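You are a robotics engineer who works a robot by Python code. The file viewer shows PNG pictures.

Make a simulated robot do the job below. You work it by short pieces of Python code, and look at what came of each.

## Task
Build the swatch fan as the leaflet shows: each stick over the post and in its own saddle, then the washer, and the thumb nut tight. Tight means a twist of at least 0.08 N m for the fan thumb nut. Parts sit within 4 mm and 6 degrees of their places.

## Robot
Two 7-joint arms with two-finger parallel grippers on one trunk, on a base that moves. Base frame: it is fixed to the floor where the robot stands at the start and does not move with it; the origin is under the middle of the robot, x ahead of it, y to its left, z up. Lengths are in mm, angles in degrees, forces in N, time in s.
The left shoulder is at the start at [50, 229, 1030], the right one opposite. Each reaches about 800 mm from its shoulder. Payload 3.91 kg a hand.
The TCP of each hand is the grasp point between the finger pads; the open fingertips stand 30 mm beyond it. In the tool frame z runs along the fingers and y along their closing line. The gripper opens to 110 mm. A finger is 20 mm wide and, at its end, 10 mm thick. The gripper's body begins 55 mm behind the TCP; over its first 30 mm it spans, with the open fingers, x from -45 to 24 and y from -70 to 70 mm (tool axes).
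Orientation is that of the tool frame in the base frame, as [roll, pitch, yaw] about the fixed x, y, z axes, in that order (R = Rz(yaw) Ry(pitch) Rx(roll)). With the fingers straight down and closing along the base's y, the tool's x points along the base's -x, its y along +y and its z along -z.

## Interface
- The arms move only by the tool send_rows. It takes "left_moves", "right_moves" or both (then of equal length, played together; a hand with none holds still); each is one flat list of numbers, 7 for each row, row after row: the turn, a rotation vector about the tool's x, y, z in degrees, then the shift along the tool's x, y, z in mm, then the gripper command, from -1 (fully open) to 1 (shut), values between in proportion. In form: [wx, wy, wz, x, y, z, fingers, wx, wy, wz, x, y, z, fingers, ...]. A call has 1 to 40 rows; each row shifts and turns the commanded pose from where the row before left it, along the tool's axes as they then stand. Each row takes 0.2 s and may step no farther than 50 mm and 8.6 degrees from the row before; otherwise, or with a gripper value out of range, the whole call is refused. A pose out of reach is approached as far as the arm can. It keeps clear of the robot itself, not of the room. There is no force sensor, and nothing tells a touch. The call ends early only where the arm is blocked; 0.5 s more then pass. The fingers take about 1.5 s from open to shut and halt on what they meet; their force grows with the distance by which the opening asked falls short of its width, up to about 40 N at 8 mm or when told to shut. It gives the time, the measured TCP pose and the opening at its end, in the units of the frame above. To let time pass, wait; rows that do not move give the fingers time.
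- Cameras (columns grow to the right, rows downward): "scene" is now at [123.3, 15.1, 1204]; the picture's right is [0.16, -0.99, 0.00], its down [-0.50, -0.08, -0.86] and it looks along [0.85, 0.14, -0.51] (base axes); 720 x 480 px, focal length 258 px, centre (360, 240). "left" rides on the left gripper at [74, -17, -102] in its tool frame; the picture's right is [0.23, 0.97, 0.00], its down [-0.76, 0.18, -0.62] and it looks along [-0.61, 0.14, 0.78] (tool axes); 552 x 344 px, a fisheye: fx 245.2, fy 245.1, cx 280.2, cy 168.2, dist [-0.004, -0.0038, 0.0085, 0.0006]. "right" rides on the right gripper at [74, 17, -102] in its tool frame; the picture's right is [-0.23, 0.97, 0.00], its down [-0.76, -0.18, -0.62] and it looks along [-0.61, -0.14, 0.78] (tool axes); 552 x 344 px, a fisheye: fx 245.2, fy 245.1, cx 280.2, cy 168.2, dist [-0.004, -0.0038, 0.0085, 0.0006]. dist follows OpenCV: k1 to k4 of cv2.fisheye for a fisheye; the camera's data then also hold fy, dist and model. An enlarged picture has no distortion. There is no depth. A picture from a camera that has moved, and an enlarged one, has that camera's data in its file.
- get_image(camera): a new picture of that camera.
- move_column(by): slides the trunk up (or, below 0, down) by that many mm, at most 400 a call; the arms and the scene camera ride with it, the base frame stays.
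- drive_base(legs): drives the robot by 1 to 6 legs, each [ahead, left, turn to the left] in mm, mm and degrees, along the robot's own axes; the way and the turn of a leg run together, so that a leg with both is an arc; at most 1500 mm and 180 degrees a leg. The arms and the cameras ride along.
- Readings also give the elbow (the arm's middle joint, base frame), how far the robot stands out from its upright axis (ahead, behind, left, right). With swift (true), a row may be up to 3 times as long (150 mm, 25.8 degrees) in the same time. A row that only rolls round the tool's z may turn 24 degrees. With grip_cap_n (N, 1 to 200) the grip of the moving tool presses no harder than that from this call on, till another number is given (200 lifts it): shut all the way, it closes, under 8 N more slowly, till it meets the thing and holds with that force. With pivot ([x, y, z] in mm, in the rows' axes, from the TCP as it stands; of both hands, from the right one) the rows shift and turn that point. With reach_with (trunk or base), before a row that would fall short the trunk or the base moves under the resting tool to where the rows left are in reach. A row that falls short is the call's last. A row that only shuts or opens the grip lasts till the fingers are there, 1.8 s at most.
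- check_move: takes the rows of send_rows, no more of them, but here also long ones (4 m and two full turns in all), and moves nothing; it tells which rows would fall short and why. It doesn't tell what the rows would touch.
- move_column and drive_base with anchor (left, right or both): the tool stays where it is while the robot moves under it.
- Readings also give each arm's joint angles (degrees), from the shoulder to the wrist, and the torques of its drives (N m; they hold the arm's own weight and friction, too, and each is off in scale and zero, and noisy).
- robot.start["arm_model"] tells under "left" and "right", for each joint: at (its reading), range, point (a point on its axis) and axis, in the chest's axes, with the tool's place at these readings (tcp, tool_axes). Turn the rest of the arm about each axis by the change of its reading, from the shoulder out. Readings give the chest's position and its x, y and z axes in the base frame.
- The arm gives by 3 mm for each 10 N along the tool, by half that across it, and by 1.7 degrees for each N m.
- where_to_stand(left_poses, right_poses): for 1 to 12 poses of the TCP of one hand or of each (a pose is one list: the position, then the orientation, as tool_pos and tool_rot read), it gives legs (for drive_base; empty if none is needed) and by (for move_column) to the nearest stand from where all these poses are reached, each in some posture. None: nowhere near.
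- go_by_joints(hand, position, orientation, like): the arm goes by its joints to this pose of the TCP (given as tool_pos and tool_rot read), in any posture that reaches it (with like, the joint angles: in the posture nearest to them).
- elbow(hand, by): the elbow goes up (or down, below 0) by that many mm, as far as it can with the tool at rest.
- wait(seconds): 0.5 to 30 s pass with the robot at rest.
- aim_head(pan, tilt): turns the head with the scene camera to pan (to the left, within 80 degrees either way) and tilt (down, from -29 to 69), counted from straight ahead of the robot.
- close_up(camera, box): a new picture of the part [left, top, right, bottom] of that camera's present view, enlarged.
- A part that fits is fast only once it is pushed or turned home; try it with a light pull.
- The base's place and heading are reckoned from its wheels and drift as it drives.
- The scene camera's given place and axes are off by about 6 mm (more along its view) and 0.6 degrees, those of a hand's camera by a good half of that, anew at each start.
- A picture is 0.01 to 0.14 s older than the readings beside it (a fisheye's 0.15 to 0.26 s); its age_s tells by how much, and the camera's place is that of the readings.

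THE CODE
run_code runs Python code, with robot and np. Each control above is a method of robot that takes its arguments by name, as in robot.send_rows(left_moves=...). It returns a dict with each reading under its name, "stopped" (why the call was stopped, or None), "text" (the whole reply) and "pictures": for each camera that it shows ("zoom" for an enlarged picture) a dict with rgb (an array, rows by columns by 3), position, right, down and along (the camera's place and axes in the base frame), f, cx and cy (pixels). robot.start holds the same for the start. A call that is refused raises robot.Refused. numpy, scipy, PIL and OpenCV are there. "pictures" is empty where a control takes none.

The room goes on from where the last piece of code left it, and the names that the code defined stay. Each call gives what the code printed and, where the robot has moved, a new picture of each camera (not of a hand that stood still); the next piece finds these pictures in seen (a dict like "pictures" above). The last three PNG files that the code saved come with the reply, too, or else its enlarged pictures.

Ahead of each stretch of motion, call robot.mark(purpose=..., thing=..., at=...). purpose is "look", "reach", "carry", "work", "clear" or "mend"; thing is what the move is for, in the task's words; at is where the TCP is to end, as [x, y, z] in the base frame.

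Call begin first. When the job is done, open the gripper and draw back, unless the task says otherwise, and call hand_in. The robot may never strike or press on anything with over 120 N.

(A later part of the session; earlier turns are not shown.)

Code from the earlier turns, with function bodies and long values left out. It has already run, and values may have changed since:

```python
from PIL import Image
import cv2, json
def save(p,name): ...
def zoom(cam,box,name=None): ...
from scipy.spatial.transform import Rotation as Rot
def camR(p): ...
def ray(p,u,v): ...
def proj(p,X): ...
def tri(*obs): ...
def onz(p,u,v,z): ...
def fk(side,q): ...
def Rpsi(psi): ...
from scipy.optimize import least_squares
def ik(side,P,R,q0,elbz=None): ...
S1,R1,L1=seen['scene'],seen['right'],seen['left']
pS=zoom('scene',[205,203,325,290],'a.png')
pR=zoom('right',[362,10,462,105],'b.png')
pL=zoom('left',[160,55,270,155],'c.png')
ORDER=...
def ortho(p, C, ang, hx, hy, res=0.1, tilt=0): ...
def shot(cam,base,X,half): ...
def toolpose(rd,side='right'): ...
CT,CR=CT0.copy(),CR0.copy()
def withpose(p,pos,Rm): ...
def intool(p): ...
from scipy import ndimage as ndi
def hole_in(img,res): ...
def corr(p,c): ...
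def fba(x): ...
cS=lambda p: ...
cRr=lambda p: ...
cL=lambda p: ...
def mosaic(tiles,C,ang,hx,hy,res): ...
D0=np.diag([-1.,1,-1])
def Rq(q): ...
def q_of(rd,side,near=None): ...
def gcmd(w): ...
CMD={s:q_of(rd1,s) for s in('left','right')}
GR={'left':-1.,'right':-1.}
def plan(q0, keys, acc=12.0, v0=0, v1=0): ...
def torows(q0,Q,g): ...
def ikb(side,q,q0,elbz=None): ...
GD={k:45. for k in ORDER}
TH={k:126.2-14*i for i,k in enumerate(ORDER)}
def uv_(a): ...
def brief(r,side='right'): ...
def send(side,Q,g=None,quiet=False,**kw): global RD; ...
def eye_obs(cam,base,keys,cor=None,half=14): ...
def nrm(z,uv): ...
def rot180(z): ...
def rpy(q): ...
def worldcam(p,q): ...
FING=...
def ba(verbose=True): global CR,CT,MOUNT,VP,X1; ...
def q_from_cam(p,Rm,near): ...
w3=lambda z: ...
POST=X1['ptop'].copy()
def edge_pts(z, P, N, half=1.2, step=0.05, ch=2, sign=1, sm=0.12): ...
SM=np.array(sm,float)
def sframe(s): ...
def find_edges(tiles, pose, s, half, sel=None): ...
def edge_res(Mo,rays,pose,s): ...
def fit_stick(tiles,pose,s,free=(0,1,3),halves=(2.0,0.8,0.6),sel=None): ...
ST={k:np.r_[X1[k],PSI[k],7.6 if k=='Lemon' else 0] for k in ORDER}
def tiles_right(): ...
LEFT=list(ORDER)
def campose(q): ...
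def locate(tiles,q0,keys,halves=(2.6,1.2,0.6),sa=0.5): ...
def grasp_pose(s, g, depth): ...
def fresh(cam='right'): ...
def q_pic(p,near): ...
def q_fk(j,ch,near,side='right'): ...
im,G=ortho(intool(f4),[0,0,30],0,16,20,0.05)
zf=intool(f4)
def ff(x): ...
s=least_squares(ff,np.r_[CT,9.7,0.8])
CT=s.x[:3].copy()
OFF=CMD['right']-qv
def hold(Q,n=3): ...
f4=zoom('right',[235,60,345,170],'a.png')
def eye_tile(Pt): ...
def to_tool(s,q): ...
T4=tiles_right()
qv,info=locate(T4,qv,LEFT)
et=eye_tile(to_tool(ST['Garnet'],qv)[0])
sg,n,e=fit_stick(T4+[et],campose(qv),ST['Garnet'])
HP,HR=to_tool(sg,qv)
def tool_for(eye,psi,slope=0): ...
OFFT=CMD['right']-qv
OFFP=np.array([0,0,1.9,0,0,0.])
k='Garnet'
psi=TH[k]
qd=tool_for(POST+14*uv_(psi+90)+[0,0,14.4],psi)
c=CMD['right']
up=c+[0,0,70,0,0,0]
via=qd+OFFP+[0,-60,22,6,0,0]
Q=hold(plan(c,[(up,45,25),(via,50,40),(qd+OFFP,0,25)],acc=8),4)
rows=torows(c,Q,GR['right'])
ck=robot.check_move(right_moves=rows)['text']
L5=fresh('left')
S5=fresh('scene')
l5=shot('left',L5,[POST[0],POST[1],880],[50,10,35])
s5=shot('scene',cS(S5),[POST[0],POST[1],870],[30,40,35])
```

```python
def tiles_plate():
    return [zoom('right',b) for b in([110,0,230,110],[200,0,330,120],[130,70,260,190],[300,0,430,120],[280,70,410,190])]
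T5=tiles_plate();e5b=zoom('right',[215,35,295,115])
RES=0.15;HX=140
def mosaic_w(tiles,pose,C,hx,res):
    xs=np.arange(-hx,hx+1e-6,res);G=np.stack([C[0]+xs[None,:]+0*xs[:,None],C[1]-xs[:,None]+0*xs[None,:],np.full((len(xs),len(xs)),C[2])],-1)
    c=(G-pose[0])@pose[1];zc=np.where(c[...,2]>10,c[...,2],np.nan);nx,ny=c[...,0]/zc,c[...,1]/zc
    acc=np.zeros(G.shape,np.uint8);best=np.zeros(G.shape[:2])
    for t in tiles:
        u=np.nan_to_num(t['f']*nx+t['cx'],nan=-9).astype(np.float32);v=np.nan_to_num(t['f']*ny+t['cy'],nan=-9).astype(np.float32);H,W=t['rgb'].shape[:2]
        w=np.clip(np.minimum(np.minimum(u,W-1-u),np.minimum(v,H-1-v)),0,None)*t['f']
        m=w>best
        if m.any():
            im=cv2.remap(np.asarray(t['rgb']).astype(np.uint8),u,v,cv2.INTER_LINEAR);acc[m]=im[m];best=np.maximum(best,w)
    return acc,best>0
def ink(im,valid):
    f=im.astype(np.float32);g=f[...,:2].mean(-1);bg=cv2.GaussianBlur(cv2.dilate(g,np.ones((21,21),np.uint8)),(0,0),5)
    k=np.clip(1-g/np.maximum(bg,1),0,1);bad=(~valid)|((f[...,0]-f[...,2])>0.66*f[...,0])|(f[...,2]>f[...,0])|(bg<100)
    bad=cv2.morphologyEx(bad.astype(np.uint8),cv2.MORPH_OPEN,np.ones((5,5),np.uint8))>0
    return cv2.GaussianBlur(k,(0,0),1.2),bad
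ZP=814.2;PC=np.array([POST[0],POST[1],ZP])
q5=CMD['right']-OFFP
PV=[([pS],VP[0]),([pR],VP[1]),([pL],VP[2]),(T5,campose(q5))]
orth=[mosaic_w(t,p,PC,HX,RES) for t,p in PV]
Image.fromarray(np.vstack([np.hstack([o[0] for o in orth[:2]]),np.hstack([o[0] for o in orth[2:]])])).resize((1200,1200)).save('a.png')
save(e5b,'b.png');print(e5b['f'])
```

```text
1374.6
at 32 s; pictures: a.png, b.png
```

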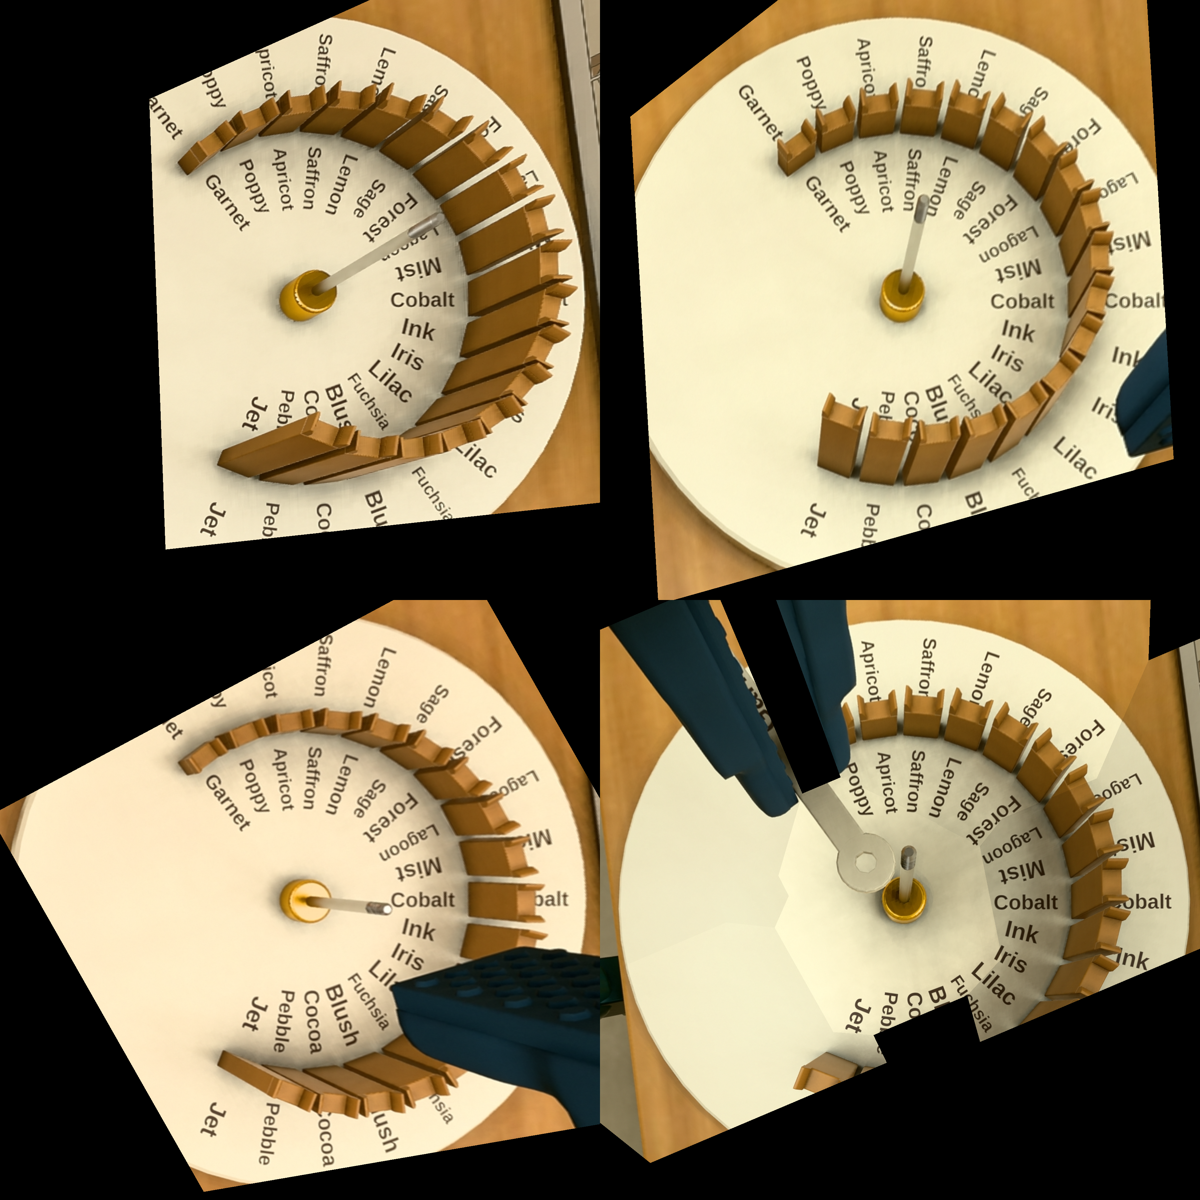

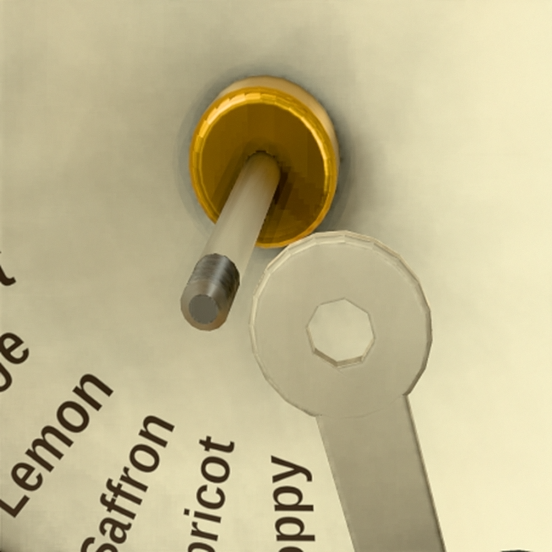

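```python
HW=24  # half patch in px (3.6 mm)
def match(refk,curk,curbad,i,j,S):
    t=refk[i-HW:i+HW+1,j-HW:j+HW+1];w=curk[i-HW-S:i+HW+S+1,j-HW-S:j+HW+S+1]
    if w.shape!=(2*(HW+S)+1,)*2: return None
    c=cv2.matchTemplate(w,t,cv2.TM_CCOEFF_NORMED);a,b=np.unravel_index(c.argmax(),c.shape)
    if c[a,b]<0.88 or a in(0,2*S) or b in(0,2*S): return None
    ii,jj=i+a-S,j+b-S
    if curbad[ii-HW:ii+HW+1,jj-HW:jj+HW+1].mean()>0.01: return None
    da=0.5*(c[a-1,b]-c[a+1,b])/(c[a-1,b]-2*c[a,b]+c[a+1,b]);db=0.5*(c[a,b-1]-c[a,b+1])/(c[a,b-1]-2*c[a,b]+c[a,b+1])
    return ii+da,jj+db
def ij2w(i,j,C): return np.array([C[0]-HX+j*RES,C[1]+HX-i*RES,C[2]])
N_=orth[0][0].shape[0]
grid=[(i,j) for i in range(80,N_-80,28) for j in range(80,N_-80,28) if (36<np.hypot(i*RES-HX,j*RES-HX)<75 or 92<np.hypot(i*RES-HX,j*RES-HX)<127)]
def good_patch(k,bad,i,j):
    if bad[i-HW-4:i+HW+5,j-HW-4:j+HW+5].any(): return False
    t=k[i-HW:i+HW+1,j-HW:j+HW+1]
    if (t>0.4).mean()<0.12: return False
    gy,gx=np.gradient(t);ev=np.linalg.eigvalsh([[np.mean(gx*gx),np.mean(gx*gy)],[np.mean(gx*gy),np.mean(gy*gy)]]);return ev[0]>0.25*ev[1]
poses=[p for t,p in PV]
def dpose(p,d): return p[0]+d[:3],Rot.from_rotvec(np.radians(d[3:])).as_matrix()@p[1]
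def onplane(pose,rays,z):
    d=rays@pose[1].T;return pose[0][:2]+d[:,:2]*((z-pose[0][2])/d[:,2])[:,None]
prior=list(poses)
for it in range(2):
    orth=[mosaic_w(t,p,PC,HX,RES) for (t,_),p in zip(PV,poses)];inks=[ink(*o) for o in orth];pairs={}
    for i,j in grid:
        for a in(3,1,2):
            if good_patch(*inks[a],i,j):
                for b in range(4):
                    if b==a: continue
                    m=match(inks[a][0],*inks[b],i,j,30 if it==0 else 8)
                    if m: pairs.setdefault((a,b),[]).append(((ij2w(i,j,PC)-poses[a][0])@poses[a][1],(ij2w(*m,PC)-poses[b][0])@poses[b][1]))
                break
    pairs={k:np.array(v) for k,v in pairs.items()};print({k:len(v) for k,v in pairs.items()})
    def f(x):
        ps=[dpose(p,x[6*i:6*i+6]) for i,p in enumerate(prior)];e=[]
        for (a,b),v in pairs.items(): e.append(((onplane(ps[a],v[:,0],x[24])-onplane(ps[b],v[:,1],x[24]))/0.15).ravel())
        e.append(x[:18]/np.tile([.7,.7,.7,.07,.07,.07],3));e.append(x[18:24]/[3,3,3,.6,.6,.6]);return np.concatenate(e)
    s=least_squares(f,np.r_[np.zeros(24),PC[2]],loss='soft_l1');poses=[dpose(p,s.x[6*i:6*i+6]) for i,p in enumerate(prior)];PC[2]=s.x[24]
    print(s.x[:24].reshape(4,6),PC,np.median(np.abs(s.fun[:-24]))*0.15)
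q5=q_from_cam(*poses[3],126);print('tool',q5,'cmd',CMD['right'])
wp=lambda z,i:withpose(z,*poses[i])
print('tip',tri((wp(pS,0),324,154),(wp(pR,1),287,357),(wp(pL,2),273,351),(wp(e5b,3),204,309)))
print('base',tri((wp(pS,0),375,279),(wp(pR,1),220,334),(wp(pL,2),308,288),(wp(e5b,3),261,168)))
Image.fromarray(np.hstack([ortho(wp(z,i),[POST[0],POST[1],882.1],0,8,8,0.05)[0] for i,z in enumerate((pS,pR,pL,e5b))])).save('a.png')
```

```text
{(1, 3): 34, (3, 1): 153, (3, 0): 126, (3, 2): 156, (1, 0): 111, (1, 2): 90, (2, 0): 17, (2, 3): 15, (2, 1): 14}
[[ 0.38  0.1   0.03 -0.    0.   -0.  ]
 [-0.77 -0.11  0.17  0.08 -0.11  0.01]
 [ 0.23  0.02 -0.24 -0.02 -0.01  0.01]
 [-0.57 -0.14  0.55  0.3   0.24  0.13]] [668.89 290.95 814.57] 0.01325604418036619
{(3, 0): 124, (3, 1): 146, (3, 2): 155, (1, 0): 100, (1, 3): 11, (2, 3): 3, (2, 0): 11, (2, 1): 7, (1, 2): 70}
[[ 0.24  0.03 -0.02  0.    0.    0.  ]
 [-0.53 -0.33  0.15  0.08 -0.11  0.01]
 [ 0.21  0.29 -0.14 -0.01 -0.    0.01]
 [-0.19  0.07  0.21  0.3   0.24  0.13]] [668.89 290.95 813.79] 0.01181220996538457
tool [634.94 313.16 922.86 126.11  -0.27   0.12] cmd [635.73 312.62 924.06 125.98   0.11   0.1 ]
tip (array([669.16, 291.21, 882.17]), array([0.33, 0.35, 0.07, 0.23]))
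base (array([669.28, 291.24, 823.99]), array([0.34, 0.99, 1.06, 0.7 ]))
at 32 s; pictures: a.png
```

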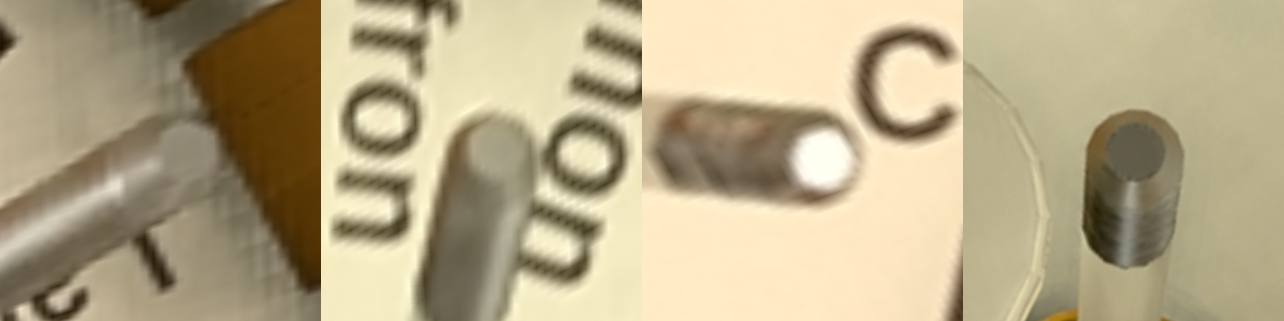

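```python
zs4=(pS,pR,pL,e5b);cs_=[(187,150),(172,148),(179,160),(172,151)]
ob=[(wp(z,i),*proj(wp(z,i),[POST[0]-8+c[0]*0.05,POST[1]+8-c[1]*0.05,882.1])[0]) for i,(z,c) in enumerate(zip(zs4,cs_))]
TIP,e=tri(*ob);print(TIP,e)
TIP=onz(ob[3][0],ob[3][1],ob[3][2],TIP[2]);print(TIP)
orth=[mosaic_w(t,p,PC,HX,RES) for (t,_),p in zip(PV,poses)];inks=[ink(*o) for o in orth]
TEMPL=[]
for i,j in grid:
    for a in(3,1,2,0):
        if good_patch(*inks[a],i,j) and any(match(inks[a][0],*inks[b],i,j,4) for b in range(4) if b!=a): TEMPL.append((i,j,a));break
print(len(TEMPL))
TINK=[k[0] for k in inks]
def locate_plate(tiles,q0):
    q=np.array(q0,float)
    for S in(30,6):
        pose=campose(q);k,bad=ink(*mosaic_w(tiles,pose,PC,HX,RES));W=[];Rr=[]
        for i,j,a in TEMPL:
            m=match(TINK[a],k,bad,i,j,S)
            if m: W.append(ij2w(i,j,PC)[:2]);Rr.append((ij2w(*m,PC)-pose[0])@pose[1])
        W=np.array(W);Rr=np.array(Rr)
        f=lambda x:np.r_[((onplane(campose(q+x),Rr,PC[2])-W)/0.05).ravel(),(q+x-q0)/[3,3,3,.5,.5,.5]]
        x=least_squares(f,np.zeros(6),loss='soft_l1').x;s=least_squares(f,x,loss='cauchy');q=q+s.x
    e=s.fun[:-6]*0.05
    return q,(len(W),round(float(np.median(np.abs(e))),3),round(float((np.abs(e)>0.15).mean()),2))
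print(locate_plate(T5,CMD['right']-OFFP))
# saddles: polar strips of the plate's top from the left and right views
def polar(tiles,pose,z,r0,r1,a0=135,a1=-122,dr=0.1,da=0.075):
    an=np.radians(np.arange(a0,a1,-da));rr=np.arange(r1,r0,-dr)
    G=np.stack([TIP[0]+rr[:,None]*np.cos(an),TIP[1]+rr[:,None]*np.sin(an),np.full((len(rr),len(an)),z)],-1);t=withpose(tiles[0],*pose)
    uv=proj(t,G.reshape(-1,3)).reshape(*G.shape[:2],2).astype(np.float32);return cv2.remap(np.asarray(t['rgb']).astype(np.uint8),uv[...,0],uv[...,1],cv2.INTER_LINEAR)
ims=[]
for i in(1,2,0):
    im=polar(PV[i][0],poses[i],PC[2],66,90).copy()
    for k in ORDER:
        for sg in(-1,1):
            c=int(round((135-TH[k]-sg*np.degrees(np.arctan(8.5/79)))/0.075));cv2.line(im,(c,80),(c,140),(255,0,0),1)
        c=int(round((135-TH[k])/0.075));cv2.line(im,(c,100),(c,240),(0,0,255),1)
    ims.append(im)
im=np.vstack(ims);h=im.shape[1]//2;Image.fromarray(np.vstack([im[:,:h],im[:,h:2*h]])).save('a.png')
```

```text
[669.41 291.02 882.92] [0.06 0.06 0.05 0.1 ]
[669.46 291.11 882.92]
303
(array([634.94, 313.16, 922.85, 126.11,  -0.27,   0.11]), (192, 0.001, 0.0))
at 32 s; pictures: a.png
```

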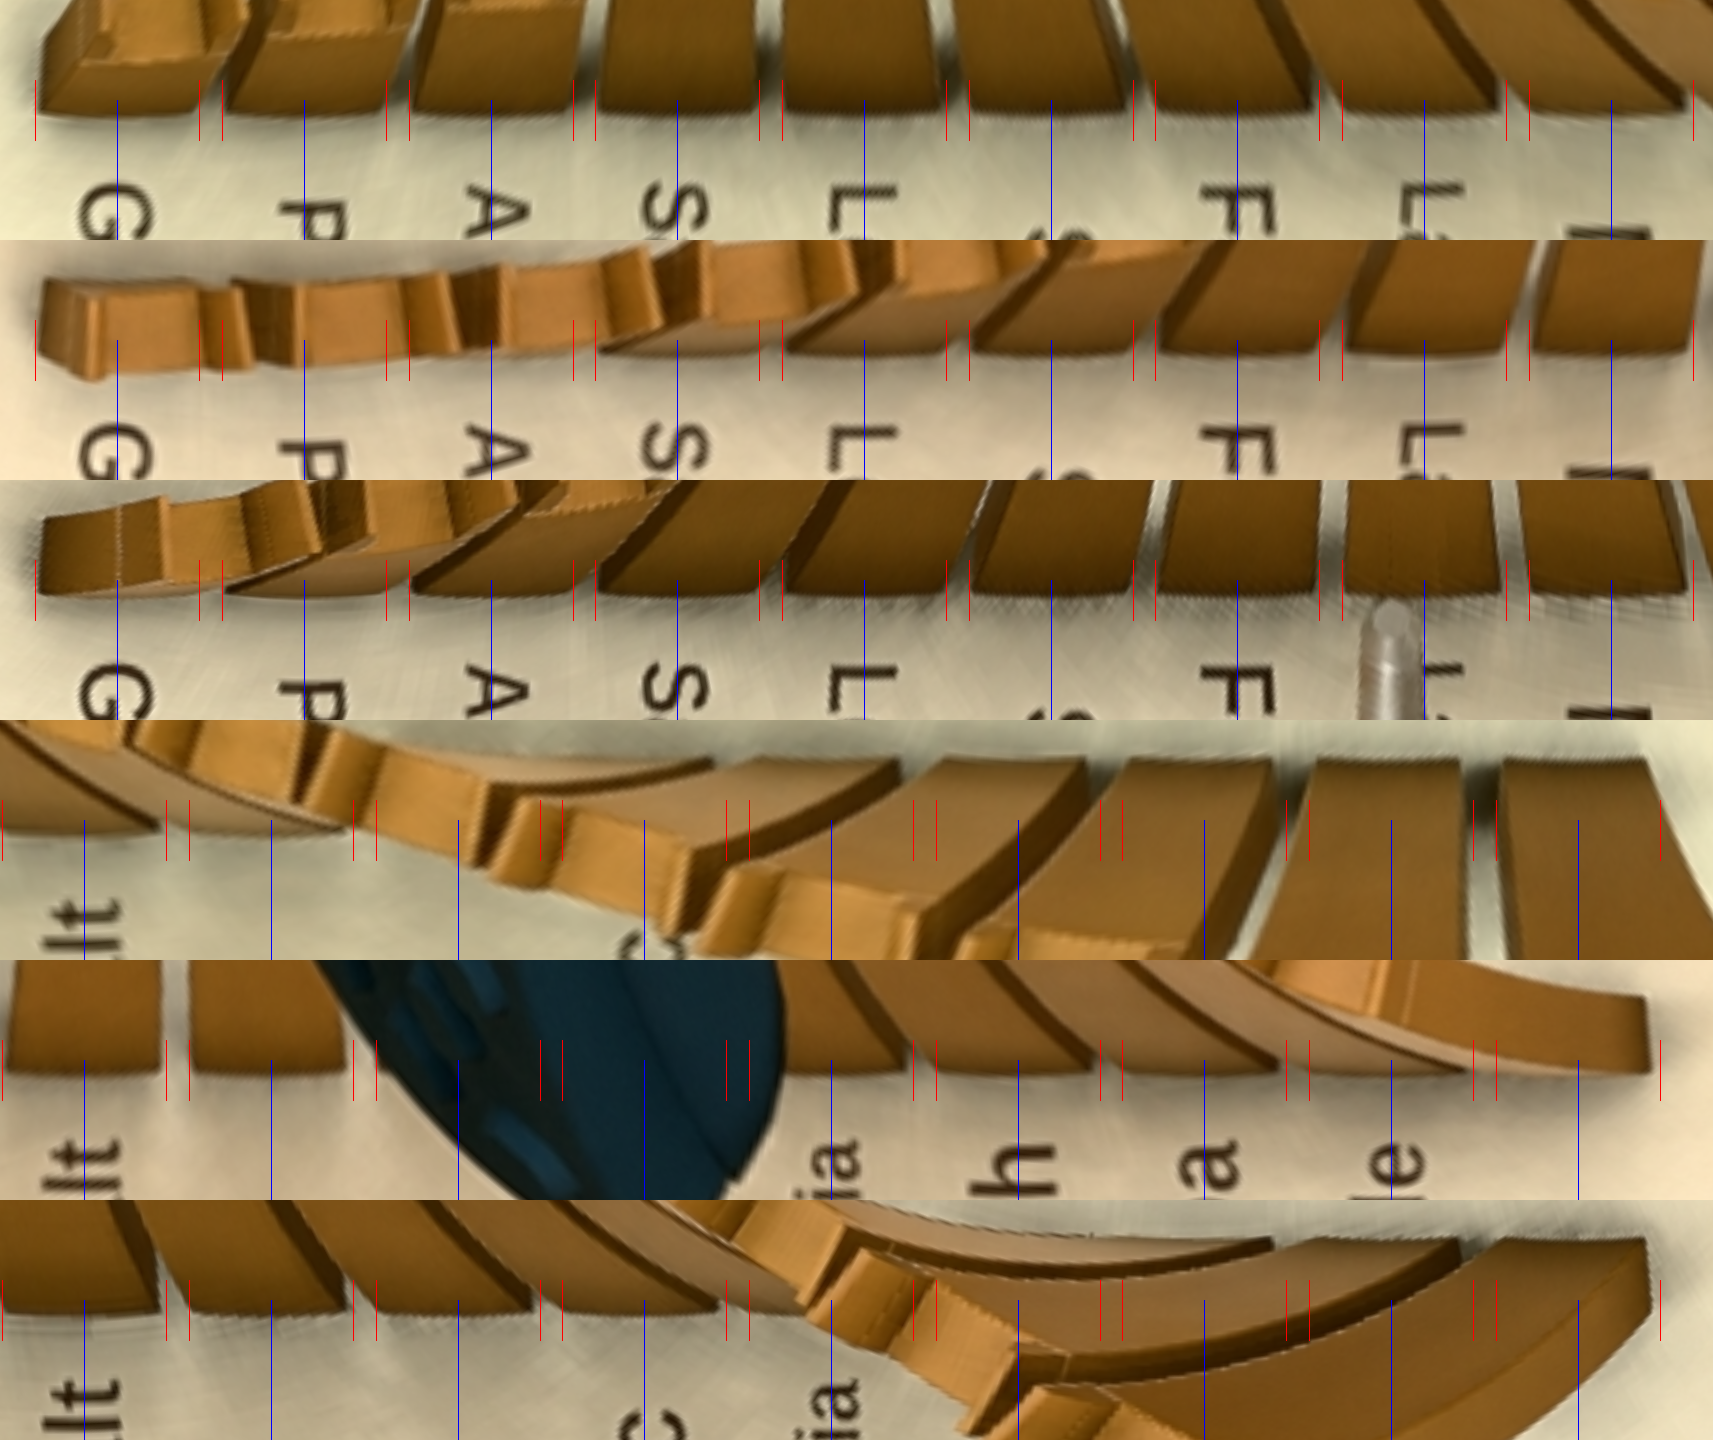

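```python
TH={k:126.25-13.98*i for i,k in enumerate(ORDER)};TK=2.4
def held_world(q):
    R=Rq(q);Rs=R@HR;return np.r_[q[:3]+R@HP,np.degrees(np.arctan2(Rs[1,0],Rs[0,0]))+360*np.round((q[3]-np.degrees(np.arctan2(Rs[1,0],Rs[0,0])))/360),np.degrees(np.arcsin(Rs[2,0]))]
def draw(im,z,P,col):
    uv=proj(z,P);cv2.polylines(im,[np.round(uv*16).astype(np.int32)],True,col,1,cv2.LINE_AA,4)
def circ(C,r,n=40,R=np.eye(3),ph=0):
    a=np.radians(ph)+np.arange(n)*2*np.pi/n;return np.array(C)+np.c_[r*np.cos(a),r*np.sin(a),0*a]@R.T
def overlay(t,q,size=400):
    z=withpose(t,*campose(q));im=np.asarray(t['rgb']).astype(np.uint8).copy();O,R=sframe(held_world(q))
    draw(im,z,circ(O,3.12,8,R,22.5),(255,0,0));draw(im,z,circ(O,8.45,40,R),(255,0,0));draw(im,z,circ(TIP,1.5),(0,255,0))
    c=proj(z,O)[0].astype(int);h=size//2;im=cv2.copyMakeBorder(im,h,h,h,h,cv2.BORDER_CONSTANT);return im[c[1]:c[1]+size,c[0]:c[0]+size]
o1=overlay(e5b,q5)
OFFP=CMD['right']-q5;print(OFFP)
qd=tool_for(TIP+[0,0,2+TK],psi)
Q=hold(plan(CMD['right'],[(qd+OFFP+[0,0,4,0,0,0],4,8),(qd+OFFP,0,4)],acc=4),4);print(len(Q))
r=send('right',Q)
T6=tiles_plate();e6=eye_tile(HP);q6,info=locate_plate(T6,qd);print('want',qd,'\nseen',q6,info,'\neye-tip',held_world(q6)-np.r_[TIP,psi,0])
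Image.fromarray(np.hstack([o1,overlay(e6,q6)])).save('a.png')
L5=fresh('left');l5=shot('left',L5,[POST[0],POST[1],880],[30,10,25]);Image.fromarray(rot180(l5)).save('b.png')
```

```text
[ 0.78 -0.54  1.2  -0.13  0.38 -0.02]
9
t 33.4 stop None | read [648.  321.3 913.5 126.1   0.5  -0.2] cmd [648.38 320.51 914.13 125.86   0.49   0.08] w 7.9 | j [79.1, -4.1, -82.0, 78.7, 77.3, -96.6, -28.2] elbow [667.5, 21.3, 1075.6] chest [277.0, 103.0, 1130.3]
want [647.6  321.06 912.93 125.98   0.11   0.1 ] 
seen [648.54 321.38 912.05 126.05   0.29  -0.01] (150, 0.005, 0.0) 
eye-tip [ 1.07  0.31  3.64  0.07 -0.18]
at 33 s; pictures: scene, right, a.png, b.png
```

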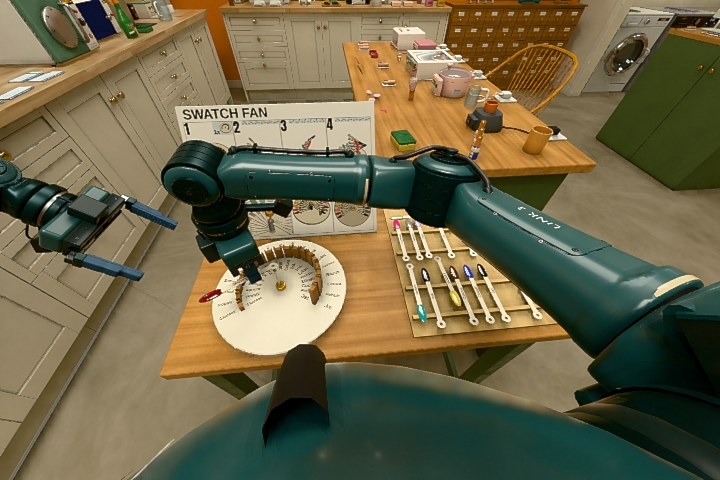

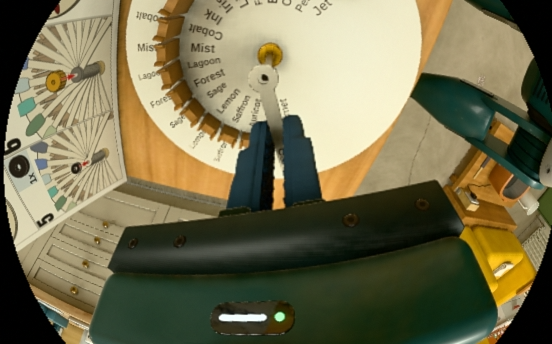

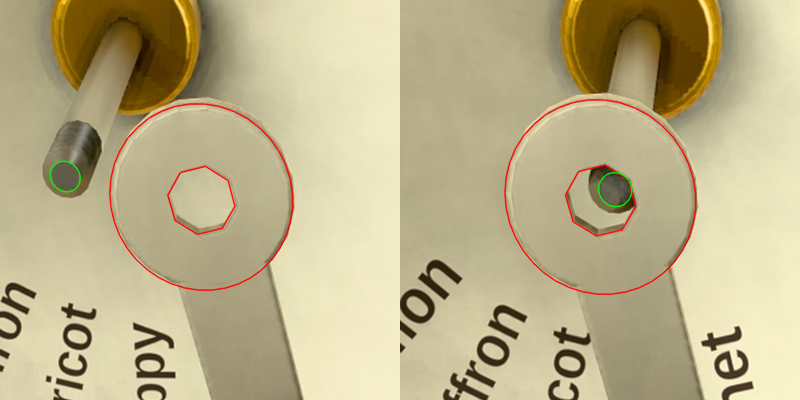

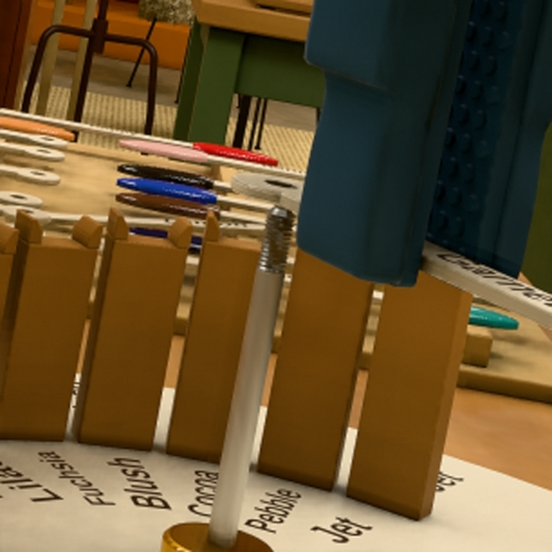

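```python
def look_plate(q0,show=True):
    T=tiles_plate();q,info=locate_plate(T,q0);h=held_world(q)
    if show: print('eye-tip',h-np.r_[TIP,psi,0],'tilt',q[4:],info,'off',CMD['right']-q)
    return q,h
r=robot.wait(seconds=0.5);q6,h=look_plate(q6)
d=np.r_[TIP[:2]-h[:2],0,0,0,0]
r=send('right',hold((CMD['right']+d)[None],4))
q6,h=look_plate(q6+d)
r=robot.wait(seconds=0.5);q6,h=look_plate(q6)
Image.fromarray(overlay(eye_tile(HP),q6,300)).save('a.png')
```

```text
eye-tip [ 1.18  0.23  3.74  0.05 -0.19] tilt [ 0.3  -0.02] (142, 0.004, 0.0) off [-0.28 -0.8   1.98 -0.18  0.19  0.09]
t 35.1 stop None | read [647.6 321.  913.5 126.1   0.5  -0.2] cmd [647.2  320.28 914.13 125.86   0.49   0.08] w 7.9 | j [79.1, -4.0, -82.0, 79.0, 77.2, -96.6, -28.1] elbow [669.7, 23.7, 1077.1] chest [277.0, 103.0, 1130.3]
eye-tip [ 0.58 -0.45  3.37  0.04 -0.19] tilt [ 0.3  -0.03] (150, 0.005, 0.0) off [-0.86 -0.34  2.35 -0.17  0.19  0.1 ]
eye-tip [ 0.43 -0.36  3.35  0.06 -0.18] tilt [ 0.29 -0.02] (151, 0.005, 0.0) off [-0.7  -0.43  2.37 -0.19  0.2   0.09]
at 36 s; pictures: scene, a.png
```

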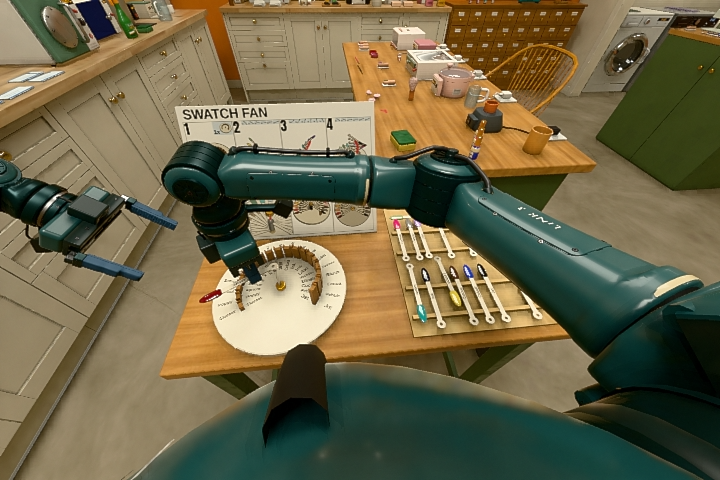

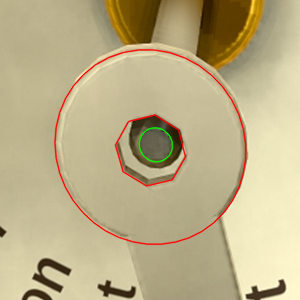

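```python
d=np.r_[(TIP[:2]-h[:2])*0.8,-8,0,0,0]
c=CMD['right'];Q=hold(np.array([c+d*[1,1,0.08,1,1,1],c+d*[1,1,0.25,1,1,1],c+d*[1,1,0.5,1,1,1],c+d*[1,1,0.8,1,1,1],c+d]),4)
r=send('right',Q)
q6,h=look_plate(q6+d)
Image.fromarray(overlay(eye_tile(HP),q6,300)).save('a.png')
L5=fresh('left');l5=shot('left',L5,[POST[0],POST[1],880],[30,10,25]);Image.fromarray(rot180(l5)).save('b.png')
```

```text
t 37.5 stop None | read [647.6 321.2 907.4 126.1   0.5  -0.1] cmd [646.86 320.57 906.13 125.86   0.49   0.08] w 7.9 | j [78.4, -4.1, -82.5, 78.7, 76.7, -96.0, -28.3] elbow [667.3, 22.9, 1070.7] chest [277.0, 103.0, 1130.3]
eye-tip [ 0.65 -0.03 -3.55  0.06 -0.18] tilt [ 0.29 -0.01] (143, 0.004, 0.0) off [-1.28 -0.47  1.27 -0.18  0.2   0.08]
at 38 s; pictures: scene, right, a.png, b.png
```

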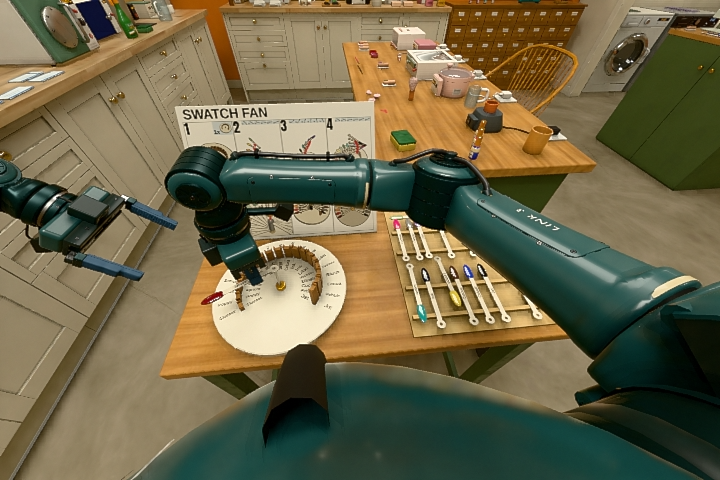

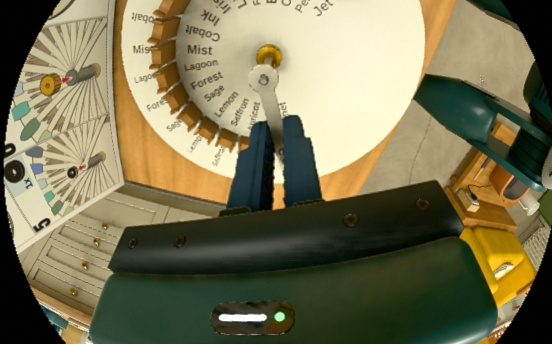

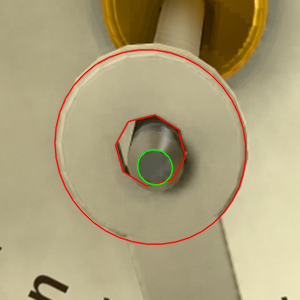

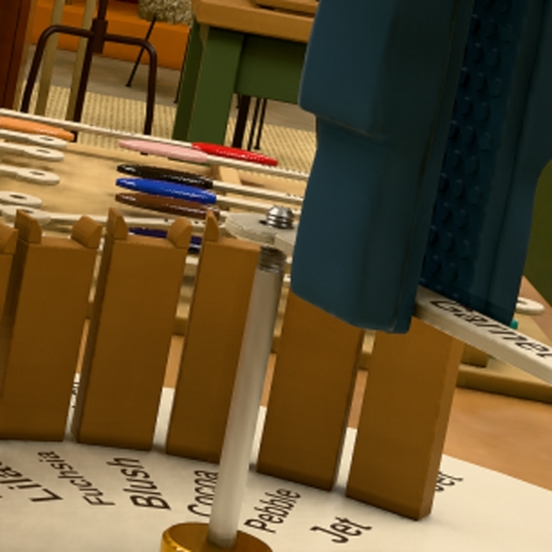

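```python
ZC=824.0
d=np.r_[(TIP[:2]-h[:2]),ZC+TK+1.5-h[2],TH['Garnet']-h[3],0,0];c=CMD['right']
Q=hold(plan(c,[(c+d*[1,1,0.1,1,1,1],2,5),(c+d,0,7)],acc=3),3);print(len(Q))
r=send('right',Q)
q6,h=look_plate(q6+d)
o1=overlay(eye_tile(HP),q6,300);Image.fromarray(o1).save('a.png')
L5=fresh('left');l5=shot('left',L5,[650,320,830],[45,30,15]);Image.fromarray(rot180(l5)).save('b.png')
S5=fresh('scene');s5=shot('scene',cS(S5),[635,335,828],[45,60,10]);save(s5,'c.png')
```

```text
14
t 40.4 stop None | read [647.2 321.6 856.3 126.1   0.5  -0.3] cmd [646.2  320.61 854.66 125.85   0.49   0.08] w 7.9 | j [74.6, -4.1, -87.0, 77.2, 73.6, -90.8, -29.0] elbow [662.8, 21.7, 1051.3] chest [277.5, 103.5, 1128.7]
eye-tip [ -0.47  -0.1  -54.82   0.2   -0.33] tilt [ 0.43 -0.2 ] (50, 0.004, 0.0) off [-0.63 -0.32  1.17 -0.33  0.05  0.27]
at 40 s; pictures: scene, right, a.png, b.png, c.png
```

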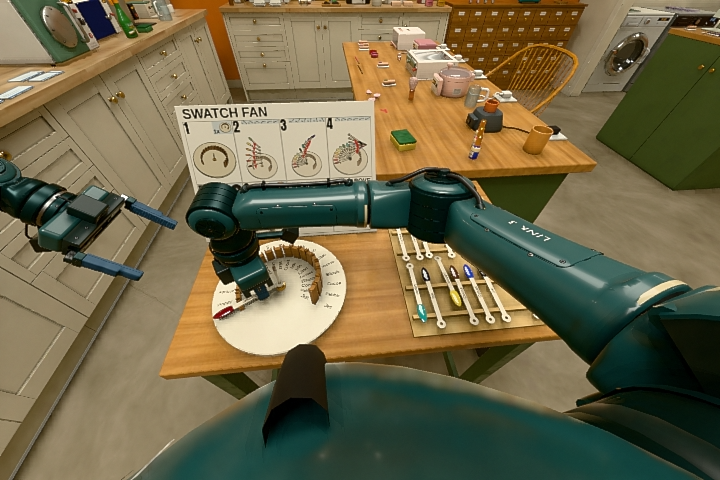

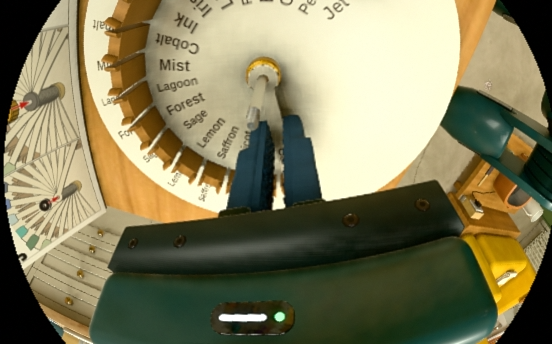

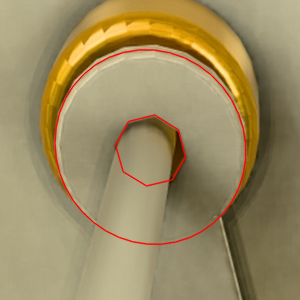

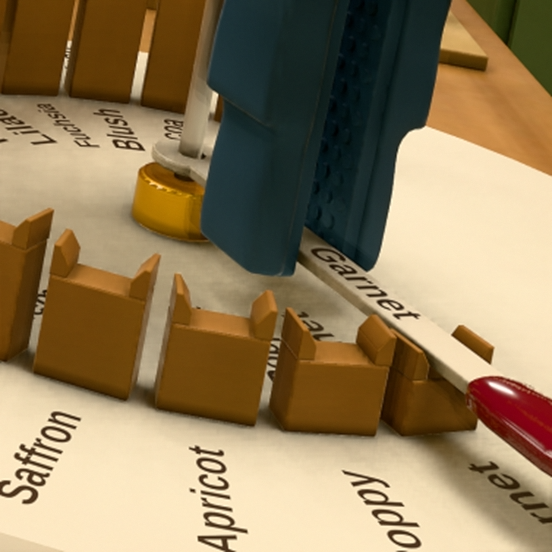

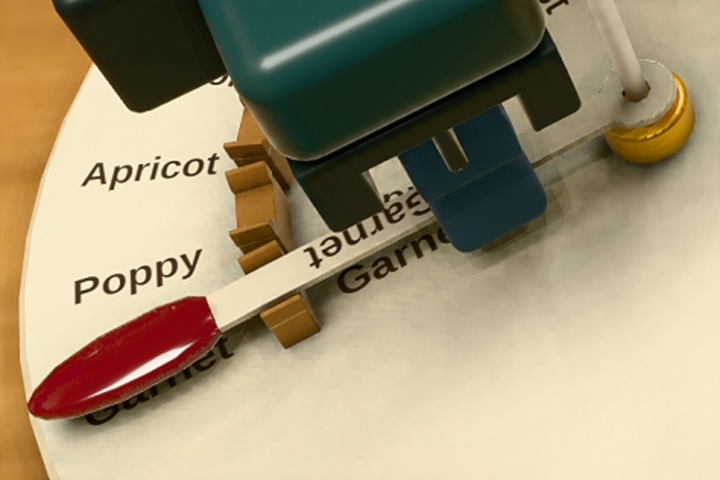

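```python
def fl(v): return [float(x) for x in v]
def checked(Q,g):
    g=np.broadcast_to(g,len(Q));ck=robot.check_move(right_moves=torows(CMD['right'],Q[:40],g[:40]))['text']
    if not ck.startswith('every'): raise RuntimeError(ck)
OPEN={k:16. for k in ORDER};OPEN.update(Lemon=14.,Sage=14.,Lilac=12.5)
def release_and_hover(prev,k,hover=8,wopen=None):
    c=CMD['right'].copy();qd=grasp_pose(ST[k],GD[k],-hover);tgt=qd+OFFT
    up=c.copy();up[2]=942;via=tgt.copy();via[2]=tgt[2]+45
    w=wopen or max(OPEN[k],14)
    Q1=plan(c,[(up,22,25),(via,45,40),(tgt,0,22)],acc=8);Q=hold(Q1,4);checked(Q,gcmd(w))
    robot.mark(purpose='clear',thing=prev+' stick',at=fl(up[:3]))
    n=int(np.argmax(Q[:,2]>915))+1
    send('right',c[None],gcmd(w),quiet=True)
    robot.mark(purpose='reach',thing=k+' stick',at=fl(grasp_pose(ST[k],GD[k],4.5)[:3]))
    send('right',Q,gcmd(OPEN[k]))
    return qd
def look_tray(q0,k,show=True):
    global OFFT
    T=tiles_right();q,info=locate(T,q0,LEFT);OFFT=CMD['right']-q
    s,n,e=fit_stick(T,campose(q),ST[k],halves=(1.5,0.6))
    if show: print('tray: seen',q,info,'off',OFFT,'\n  stick moved',s-ST[k],n,e)
    return q,s,T
def fan_pic(name='b.png'):
    S=fresh('scene');z=shot('scene',cS(S),[672,291,840],[100,135,10]);save(z,name);return z
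qd=release_and_hover('Garnet','Poppy')
qv,s,T=look_tray(qd,'Poppy');print('want',qd)
fan_pic('a.png')
L5=fresh('left');l5=shot('left',L5,[650,320,830],[45,30,15]);Image.fromarray(rot180(l5)).save('b.png')
```

```text
t 47.5 stop None | read [ 771.1 -222.9  857.1  187.1   -0.1    0.1] cmd [ 770.29 -223.88  855.64  187.25    0.11   -0.04] w 16.0 | j [66.6, 83.6, -79.6, 103.5, 84.3, -78.2, -150.5] elbow [525.0, -380.8, 1111.2] chest [277.5, 103.7, 1128.6]
tray: seen [ 771.55 -224.41  853.85  187.15   -0.16    0.15] (14, 520, 623, 0.095) off [-1.26  0.53  1.79  0.1   0.27 -0.18] 
  stick moved [0.2  0.05 0.   0.04 0.  ] [21, 40, 5] 0.084
want [ 769.95 -225.32  853.77  187.31   -0.      0.  ]
at 48 s; pictures: scene, right, a.png, b.png
```

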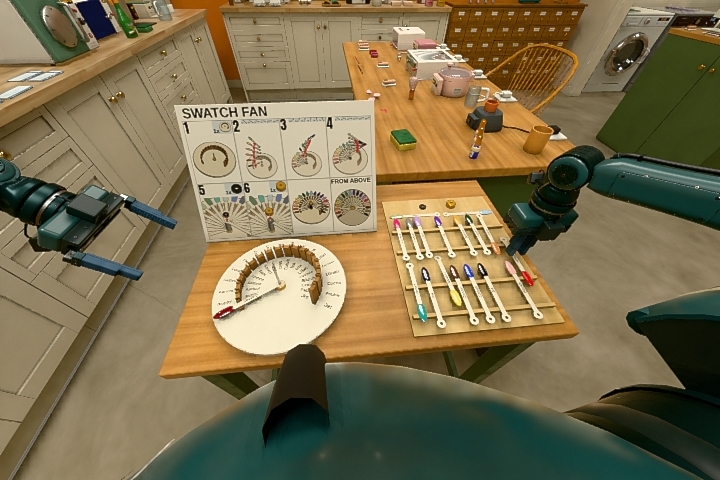

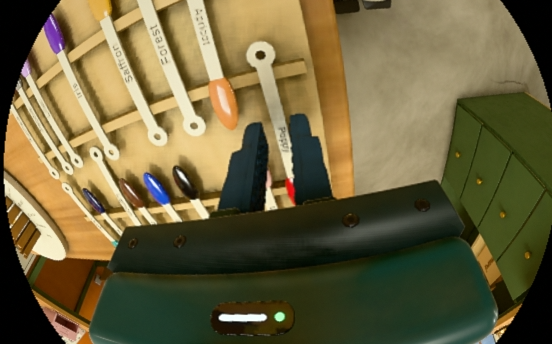

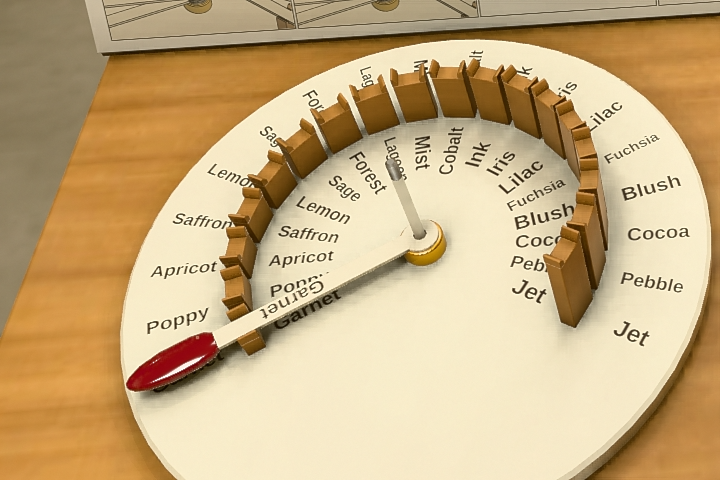

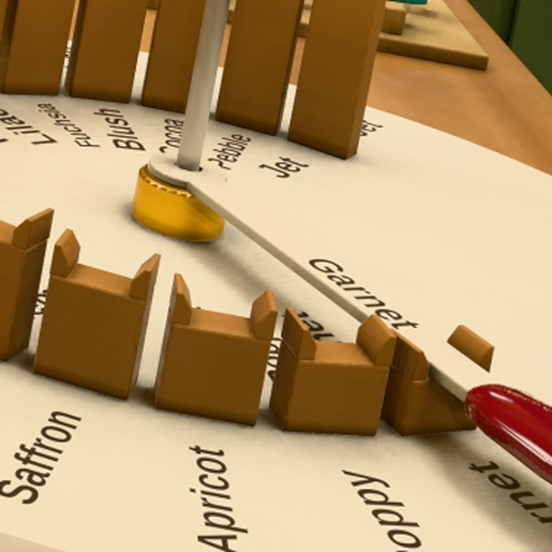

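```python
ims=[]
for k in ORDER[2:13:2]+['Ink','Lilac']:
    a=TH[k];ys=np.arange(10,-10,-0.1);zs=np.arange(866,810,-0.1)
    G=np.r_[TIP[:2],0]+78.5*uv_(a)+ys[None,:,None]*uv_(a+90)+zs[:,None,None]*np.array([0,0,1.]);t=wp(pS,0)
    uv=proj(t,G.reshape(-1,3)).reshape(*G.shape[:2],2).astype(np.float32);im=cv2.remap(np.asarray(t['rgb']).astype(np.uint8),uv[...,0],uv[...,1],cv2.INTER_LINEAR)
    y=int((866-(ZC+2.4*ORDER.index(k)))/0.1);cv2.line(im,(85,y),(115,y),(255,0,0),1);y=int((866-PC[2])/0.1);cv2.line(im,(85,y),(115,y),(0,0,255),1);ims.append(im)
Image.fromarray(np.hstack(ims)).save('a.png')
```

```text
at 48 s; pictures: a.png
```

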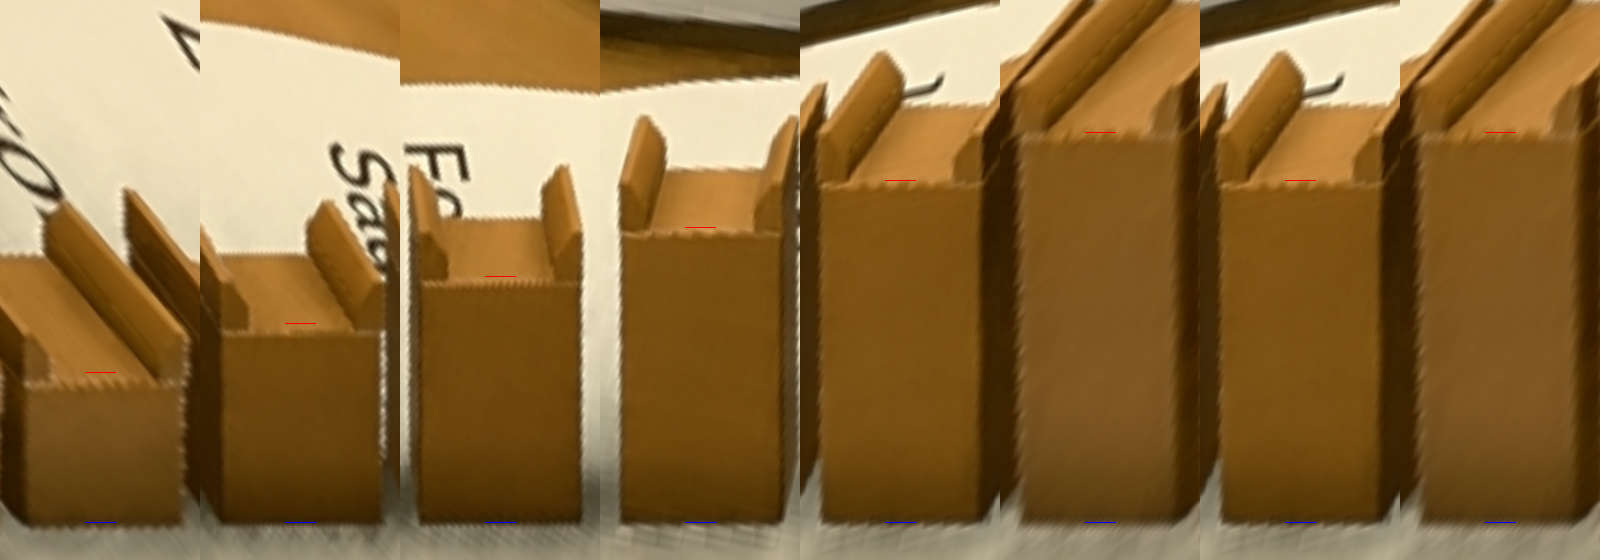

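```python
TK=2.5;ZC=823.5
def held_shift(t):
    # offset of the held stick's outline from where it was at the grip, in mm in its own plane (along, across)
    z=intool(t);img=np.asarray(t['rgb']).astype(float)@np.array([.3,.3,.4]);pts=[]
    for a in np.radians(np.arange(50,311,6)): pts.append((8.42*np.cos(a),8.42*np.sin(a),np.cos(a),np.sin(a)))
    pts+=[tuple(m[:4]) for m in SM if m[4]==0]*2+[(x,4.5*sg,0,sg) for x in np.arange(9,12.1,1) for sg in(1,-1)]
    pts=np.array(pts);P=HP+pts[:,:2]@HR[:,:2].T;N=pts[:,2:]@HR[:,:2].T
    tt=np.arange(-3.5,3.51,0.05);uv=proj(z,(P[:,None]+tt[None,:,None]*N[:,None]).reshape(-1,3))
    v=ndi.map_coordinates(img,[uv[:,1],uv[:,0]],order=1,mode='nearest').reshape(len(P),-1)
    g=np.minimum(np.abs(ndi.gaussian_filter1d(v,2,axis=1,order=1))/0.05,60);g=ndi.gaussian_filter1d(g,1.5,axis=1)
    ds=np.arange(-2.4,2.41,0.05);DX,DY=np.meshgrid(ds,ds,indexing='ij');sc=np.zeros(DX.shape)
    for i in range(len(P)): sc+=np.interp(DX*pts[i,2]+DY*pts[i,3],tt,g[i])
    a,b=np.unravel_index(sc.argmax(),sc.shape);return np.array([ds[a],ds[b]]),round(sc.max()/len(P),1)
PICS=[]
def pick(k,qv,s,depth=4.3,side=0,close=4.5):
    global HP,HR,HS0
    qd=grasp_pose(s,GD[k],depth);qd[:3]+=side*uv_(s[3]+90);d=qd-qv;c=CMD['right']
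    Q=hold(plan(c,[(c+d*[1,1,0.3,1,1,1],3,4),(c+d,0,4)],acc=3),2);send('right',Q,quiet=True)
    r=send('right',hold(CMD['right'][None],2),gcmd(close),quiet=True)
    LEFT.remove(k);T=tiles_right()
    q,info=locate(T,qd,LEFT) if LEFT else (qd,None)
    et=eye_tile(to_tool(s,q)[0]);sg,n,e=fit_stick(T+[et],campose(q),s);HP,HR=to_tool(sg,q);HS0=held_shift(et)[0]
    print(k,'grip: width',r['right_width'],'miss',q-qd,info,'\n  eye in tool',HP,'depth',round(30-HP[2],2),'moved',sg-s,n,e,'shift0',HS0)
    PICS.clear();PICS.append(overlay(et,q,300))
    assert 7<r['right_width']<9.2 and n[0]>12
    return q
def carry(k,gap=3.0,lift=None):
    global psi
    psi=TH[k];qd=tool_for(TIP+[0,0,gap+TK],psi);c=CMD['right'].copy();tgt=qd+OFFP
    up=c.copy();up[2]=915;via=tgt.copy();via[2]=tgt[2]+30
    Q=hold(plan(c,[(up,45,25),(via,20,40),(tgt,0,12)],acc=8),4);checked(Q,GR['right'])
    robot.mark(purpose='carry',thing=k+' stick',at=fl(tool_for([TIP[0],TIP[1],ZC+TK*ORDER.index(k)+5],psi)[:3]))
    send('right',Q);return qd
def see_plate(q0,tag):
    T=tiles_plate();q,info=locate_plate(T,q0);h=held_world(q);et=eye_tile(HP);sh,sc=held_shift(et);sh=sh-HS0
    print(tag,'eye-tip',h-np.r_[TIP,psi,0],'tilt',q[4:],info,'shift',sh,sc,'off',(CMD['right']-q)[:3]);PICS.append(overlay(et,q,300))
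    assert info[0]>20 and info[1]<0.05
    return q,h,sh
def align(k,qd):
    global OFFP
    q,h,sh=see_plate(qd,'hover');OFFP=0.4*OFFP+0.6*(CMD['right']-q)
    for it in range(3):
        assert np.hypot(*sh)<0.5,'stick moved in the grip'
        e=TIP[:2]-h[:2];gap=h[2]-TK-TIP[2]
        if np.hypot(*e)<0.65 and gap<4.5: break
        dz=min(0,1.6-gap);d=np.r_[e,dz,0,0,0];c=CMD['right']
        send('right',hold(np.array([c+d*0.6,c+d]),3),quiet=True);q,h,sh=see_plate(q+d,'trim ')
    else: assert np.hypot(*(TIP[:2]-h[:2]))<0.9
    return q,h
def probe(q,h):
    d=np.r_[(TIP[:2]-h[:2])*0.9,TIP[2]-2.0-h[2],0,0,0];c=CMD['right']
    Q=hold(np.array([c+d*[1,1,f,1,1,1] for f in(0.1,0.3,0.55,0.8,1)]),3);send('right',Q,quiet=True)
    q,h,sh=see_plate(q+d,'probe')
    assert np.hypot(*sh)<0.45 and h[2]<TIP[2]-0.3 and np.hypot(*(TIP[:2]-h[:2]))<1.1,'not threaded?'
    return q,h
def lower(k,q,h,clear=0.8):
    i=ORDER.index(k);zt=ZC+TK*i+clear+max(30-HP[2],TK)
    d=np.r_[(TIP[:2]-h[:2])*0.7,zt-h[2],0,0,0];c=CMD['right']
    Q=hold(plan(c,[(c+d*[1,1,0.2,1,1,1],2,5),(c+d,0,7)],acc=3),2);send('right',Q,quiet=True)
    q,h,sh=see_plate(q+d,'down ');print('  above its seat',round(h[2]-(ZC+TK*(i+1)),2))
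    assert np.hypot(*sh)<0.7 and abs(h[2]-zt)<2 and abs(h[3]-psi)<1
    return q,h
def strip(): Image.fromarray(np.hstack(PICS[-5:])).save('a.png')
try:
    q=pick('Poppy',qv,s);qd=carry('Poppy');q,h=align('Poppy',qd);q,h=probe(q,h)
finally: strip()
```

```text
Poppy grip: width 8.0 miss [-1.01 -0.82 -0.8   0.04  0.33 -0.26] (11, 346, 442, 0.094) 
  eye in tool [50.83  0.38 25.2 ] depth 4.8 moved [-0.01 -0.92  0.   -0.24  0.  ] [19, 22, 0] 0.061 shift0 [-0.    0.05]
t 56.3 stop None | read [652.1 339.6 914.6 112.6   0.4  -0.2] cmd [650.94 337.75 914.52 112.42   0.71  -0.28] w 8.0 | j [79.2, -7.6, -81.8, 73.1, 76.4, -96.4, -16.9] elbow [659.9, 41.2, 1078.2] chest [277.9, 102.8, 1132.5]
hover eye-tip [ 2.37  0.36  5.95 -0.05 -0.1 ] tilt [ 0.43 -0.2 ] (116, 0.009, 0.0) shift [-0.25 -0.05] 47.3 off [-1.64 -0.97  0.84]
trim  eye-tip [ 0.22  0.29  4.38 -0.05 -0.1 ] tilt [ 0.44 -0.2 ] (126, 0.008, 0.0) shift [-0.2  -0.05] 50.0 off [-1.86 -1.26  0.57]
probe eye-tip [-0.47 -0.37 -3.01 -0.05 -0.09] tilt [ 0.43 -0.22] (98, 0.006, 0.0) shift [-0.2  -0.05] 49.0 off [-1.36 -0.86  1.57]
at 59 s; pictures: scene, right, a.png
```

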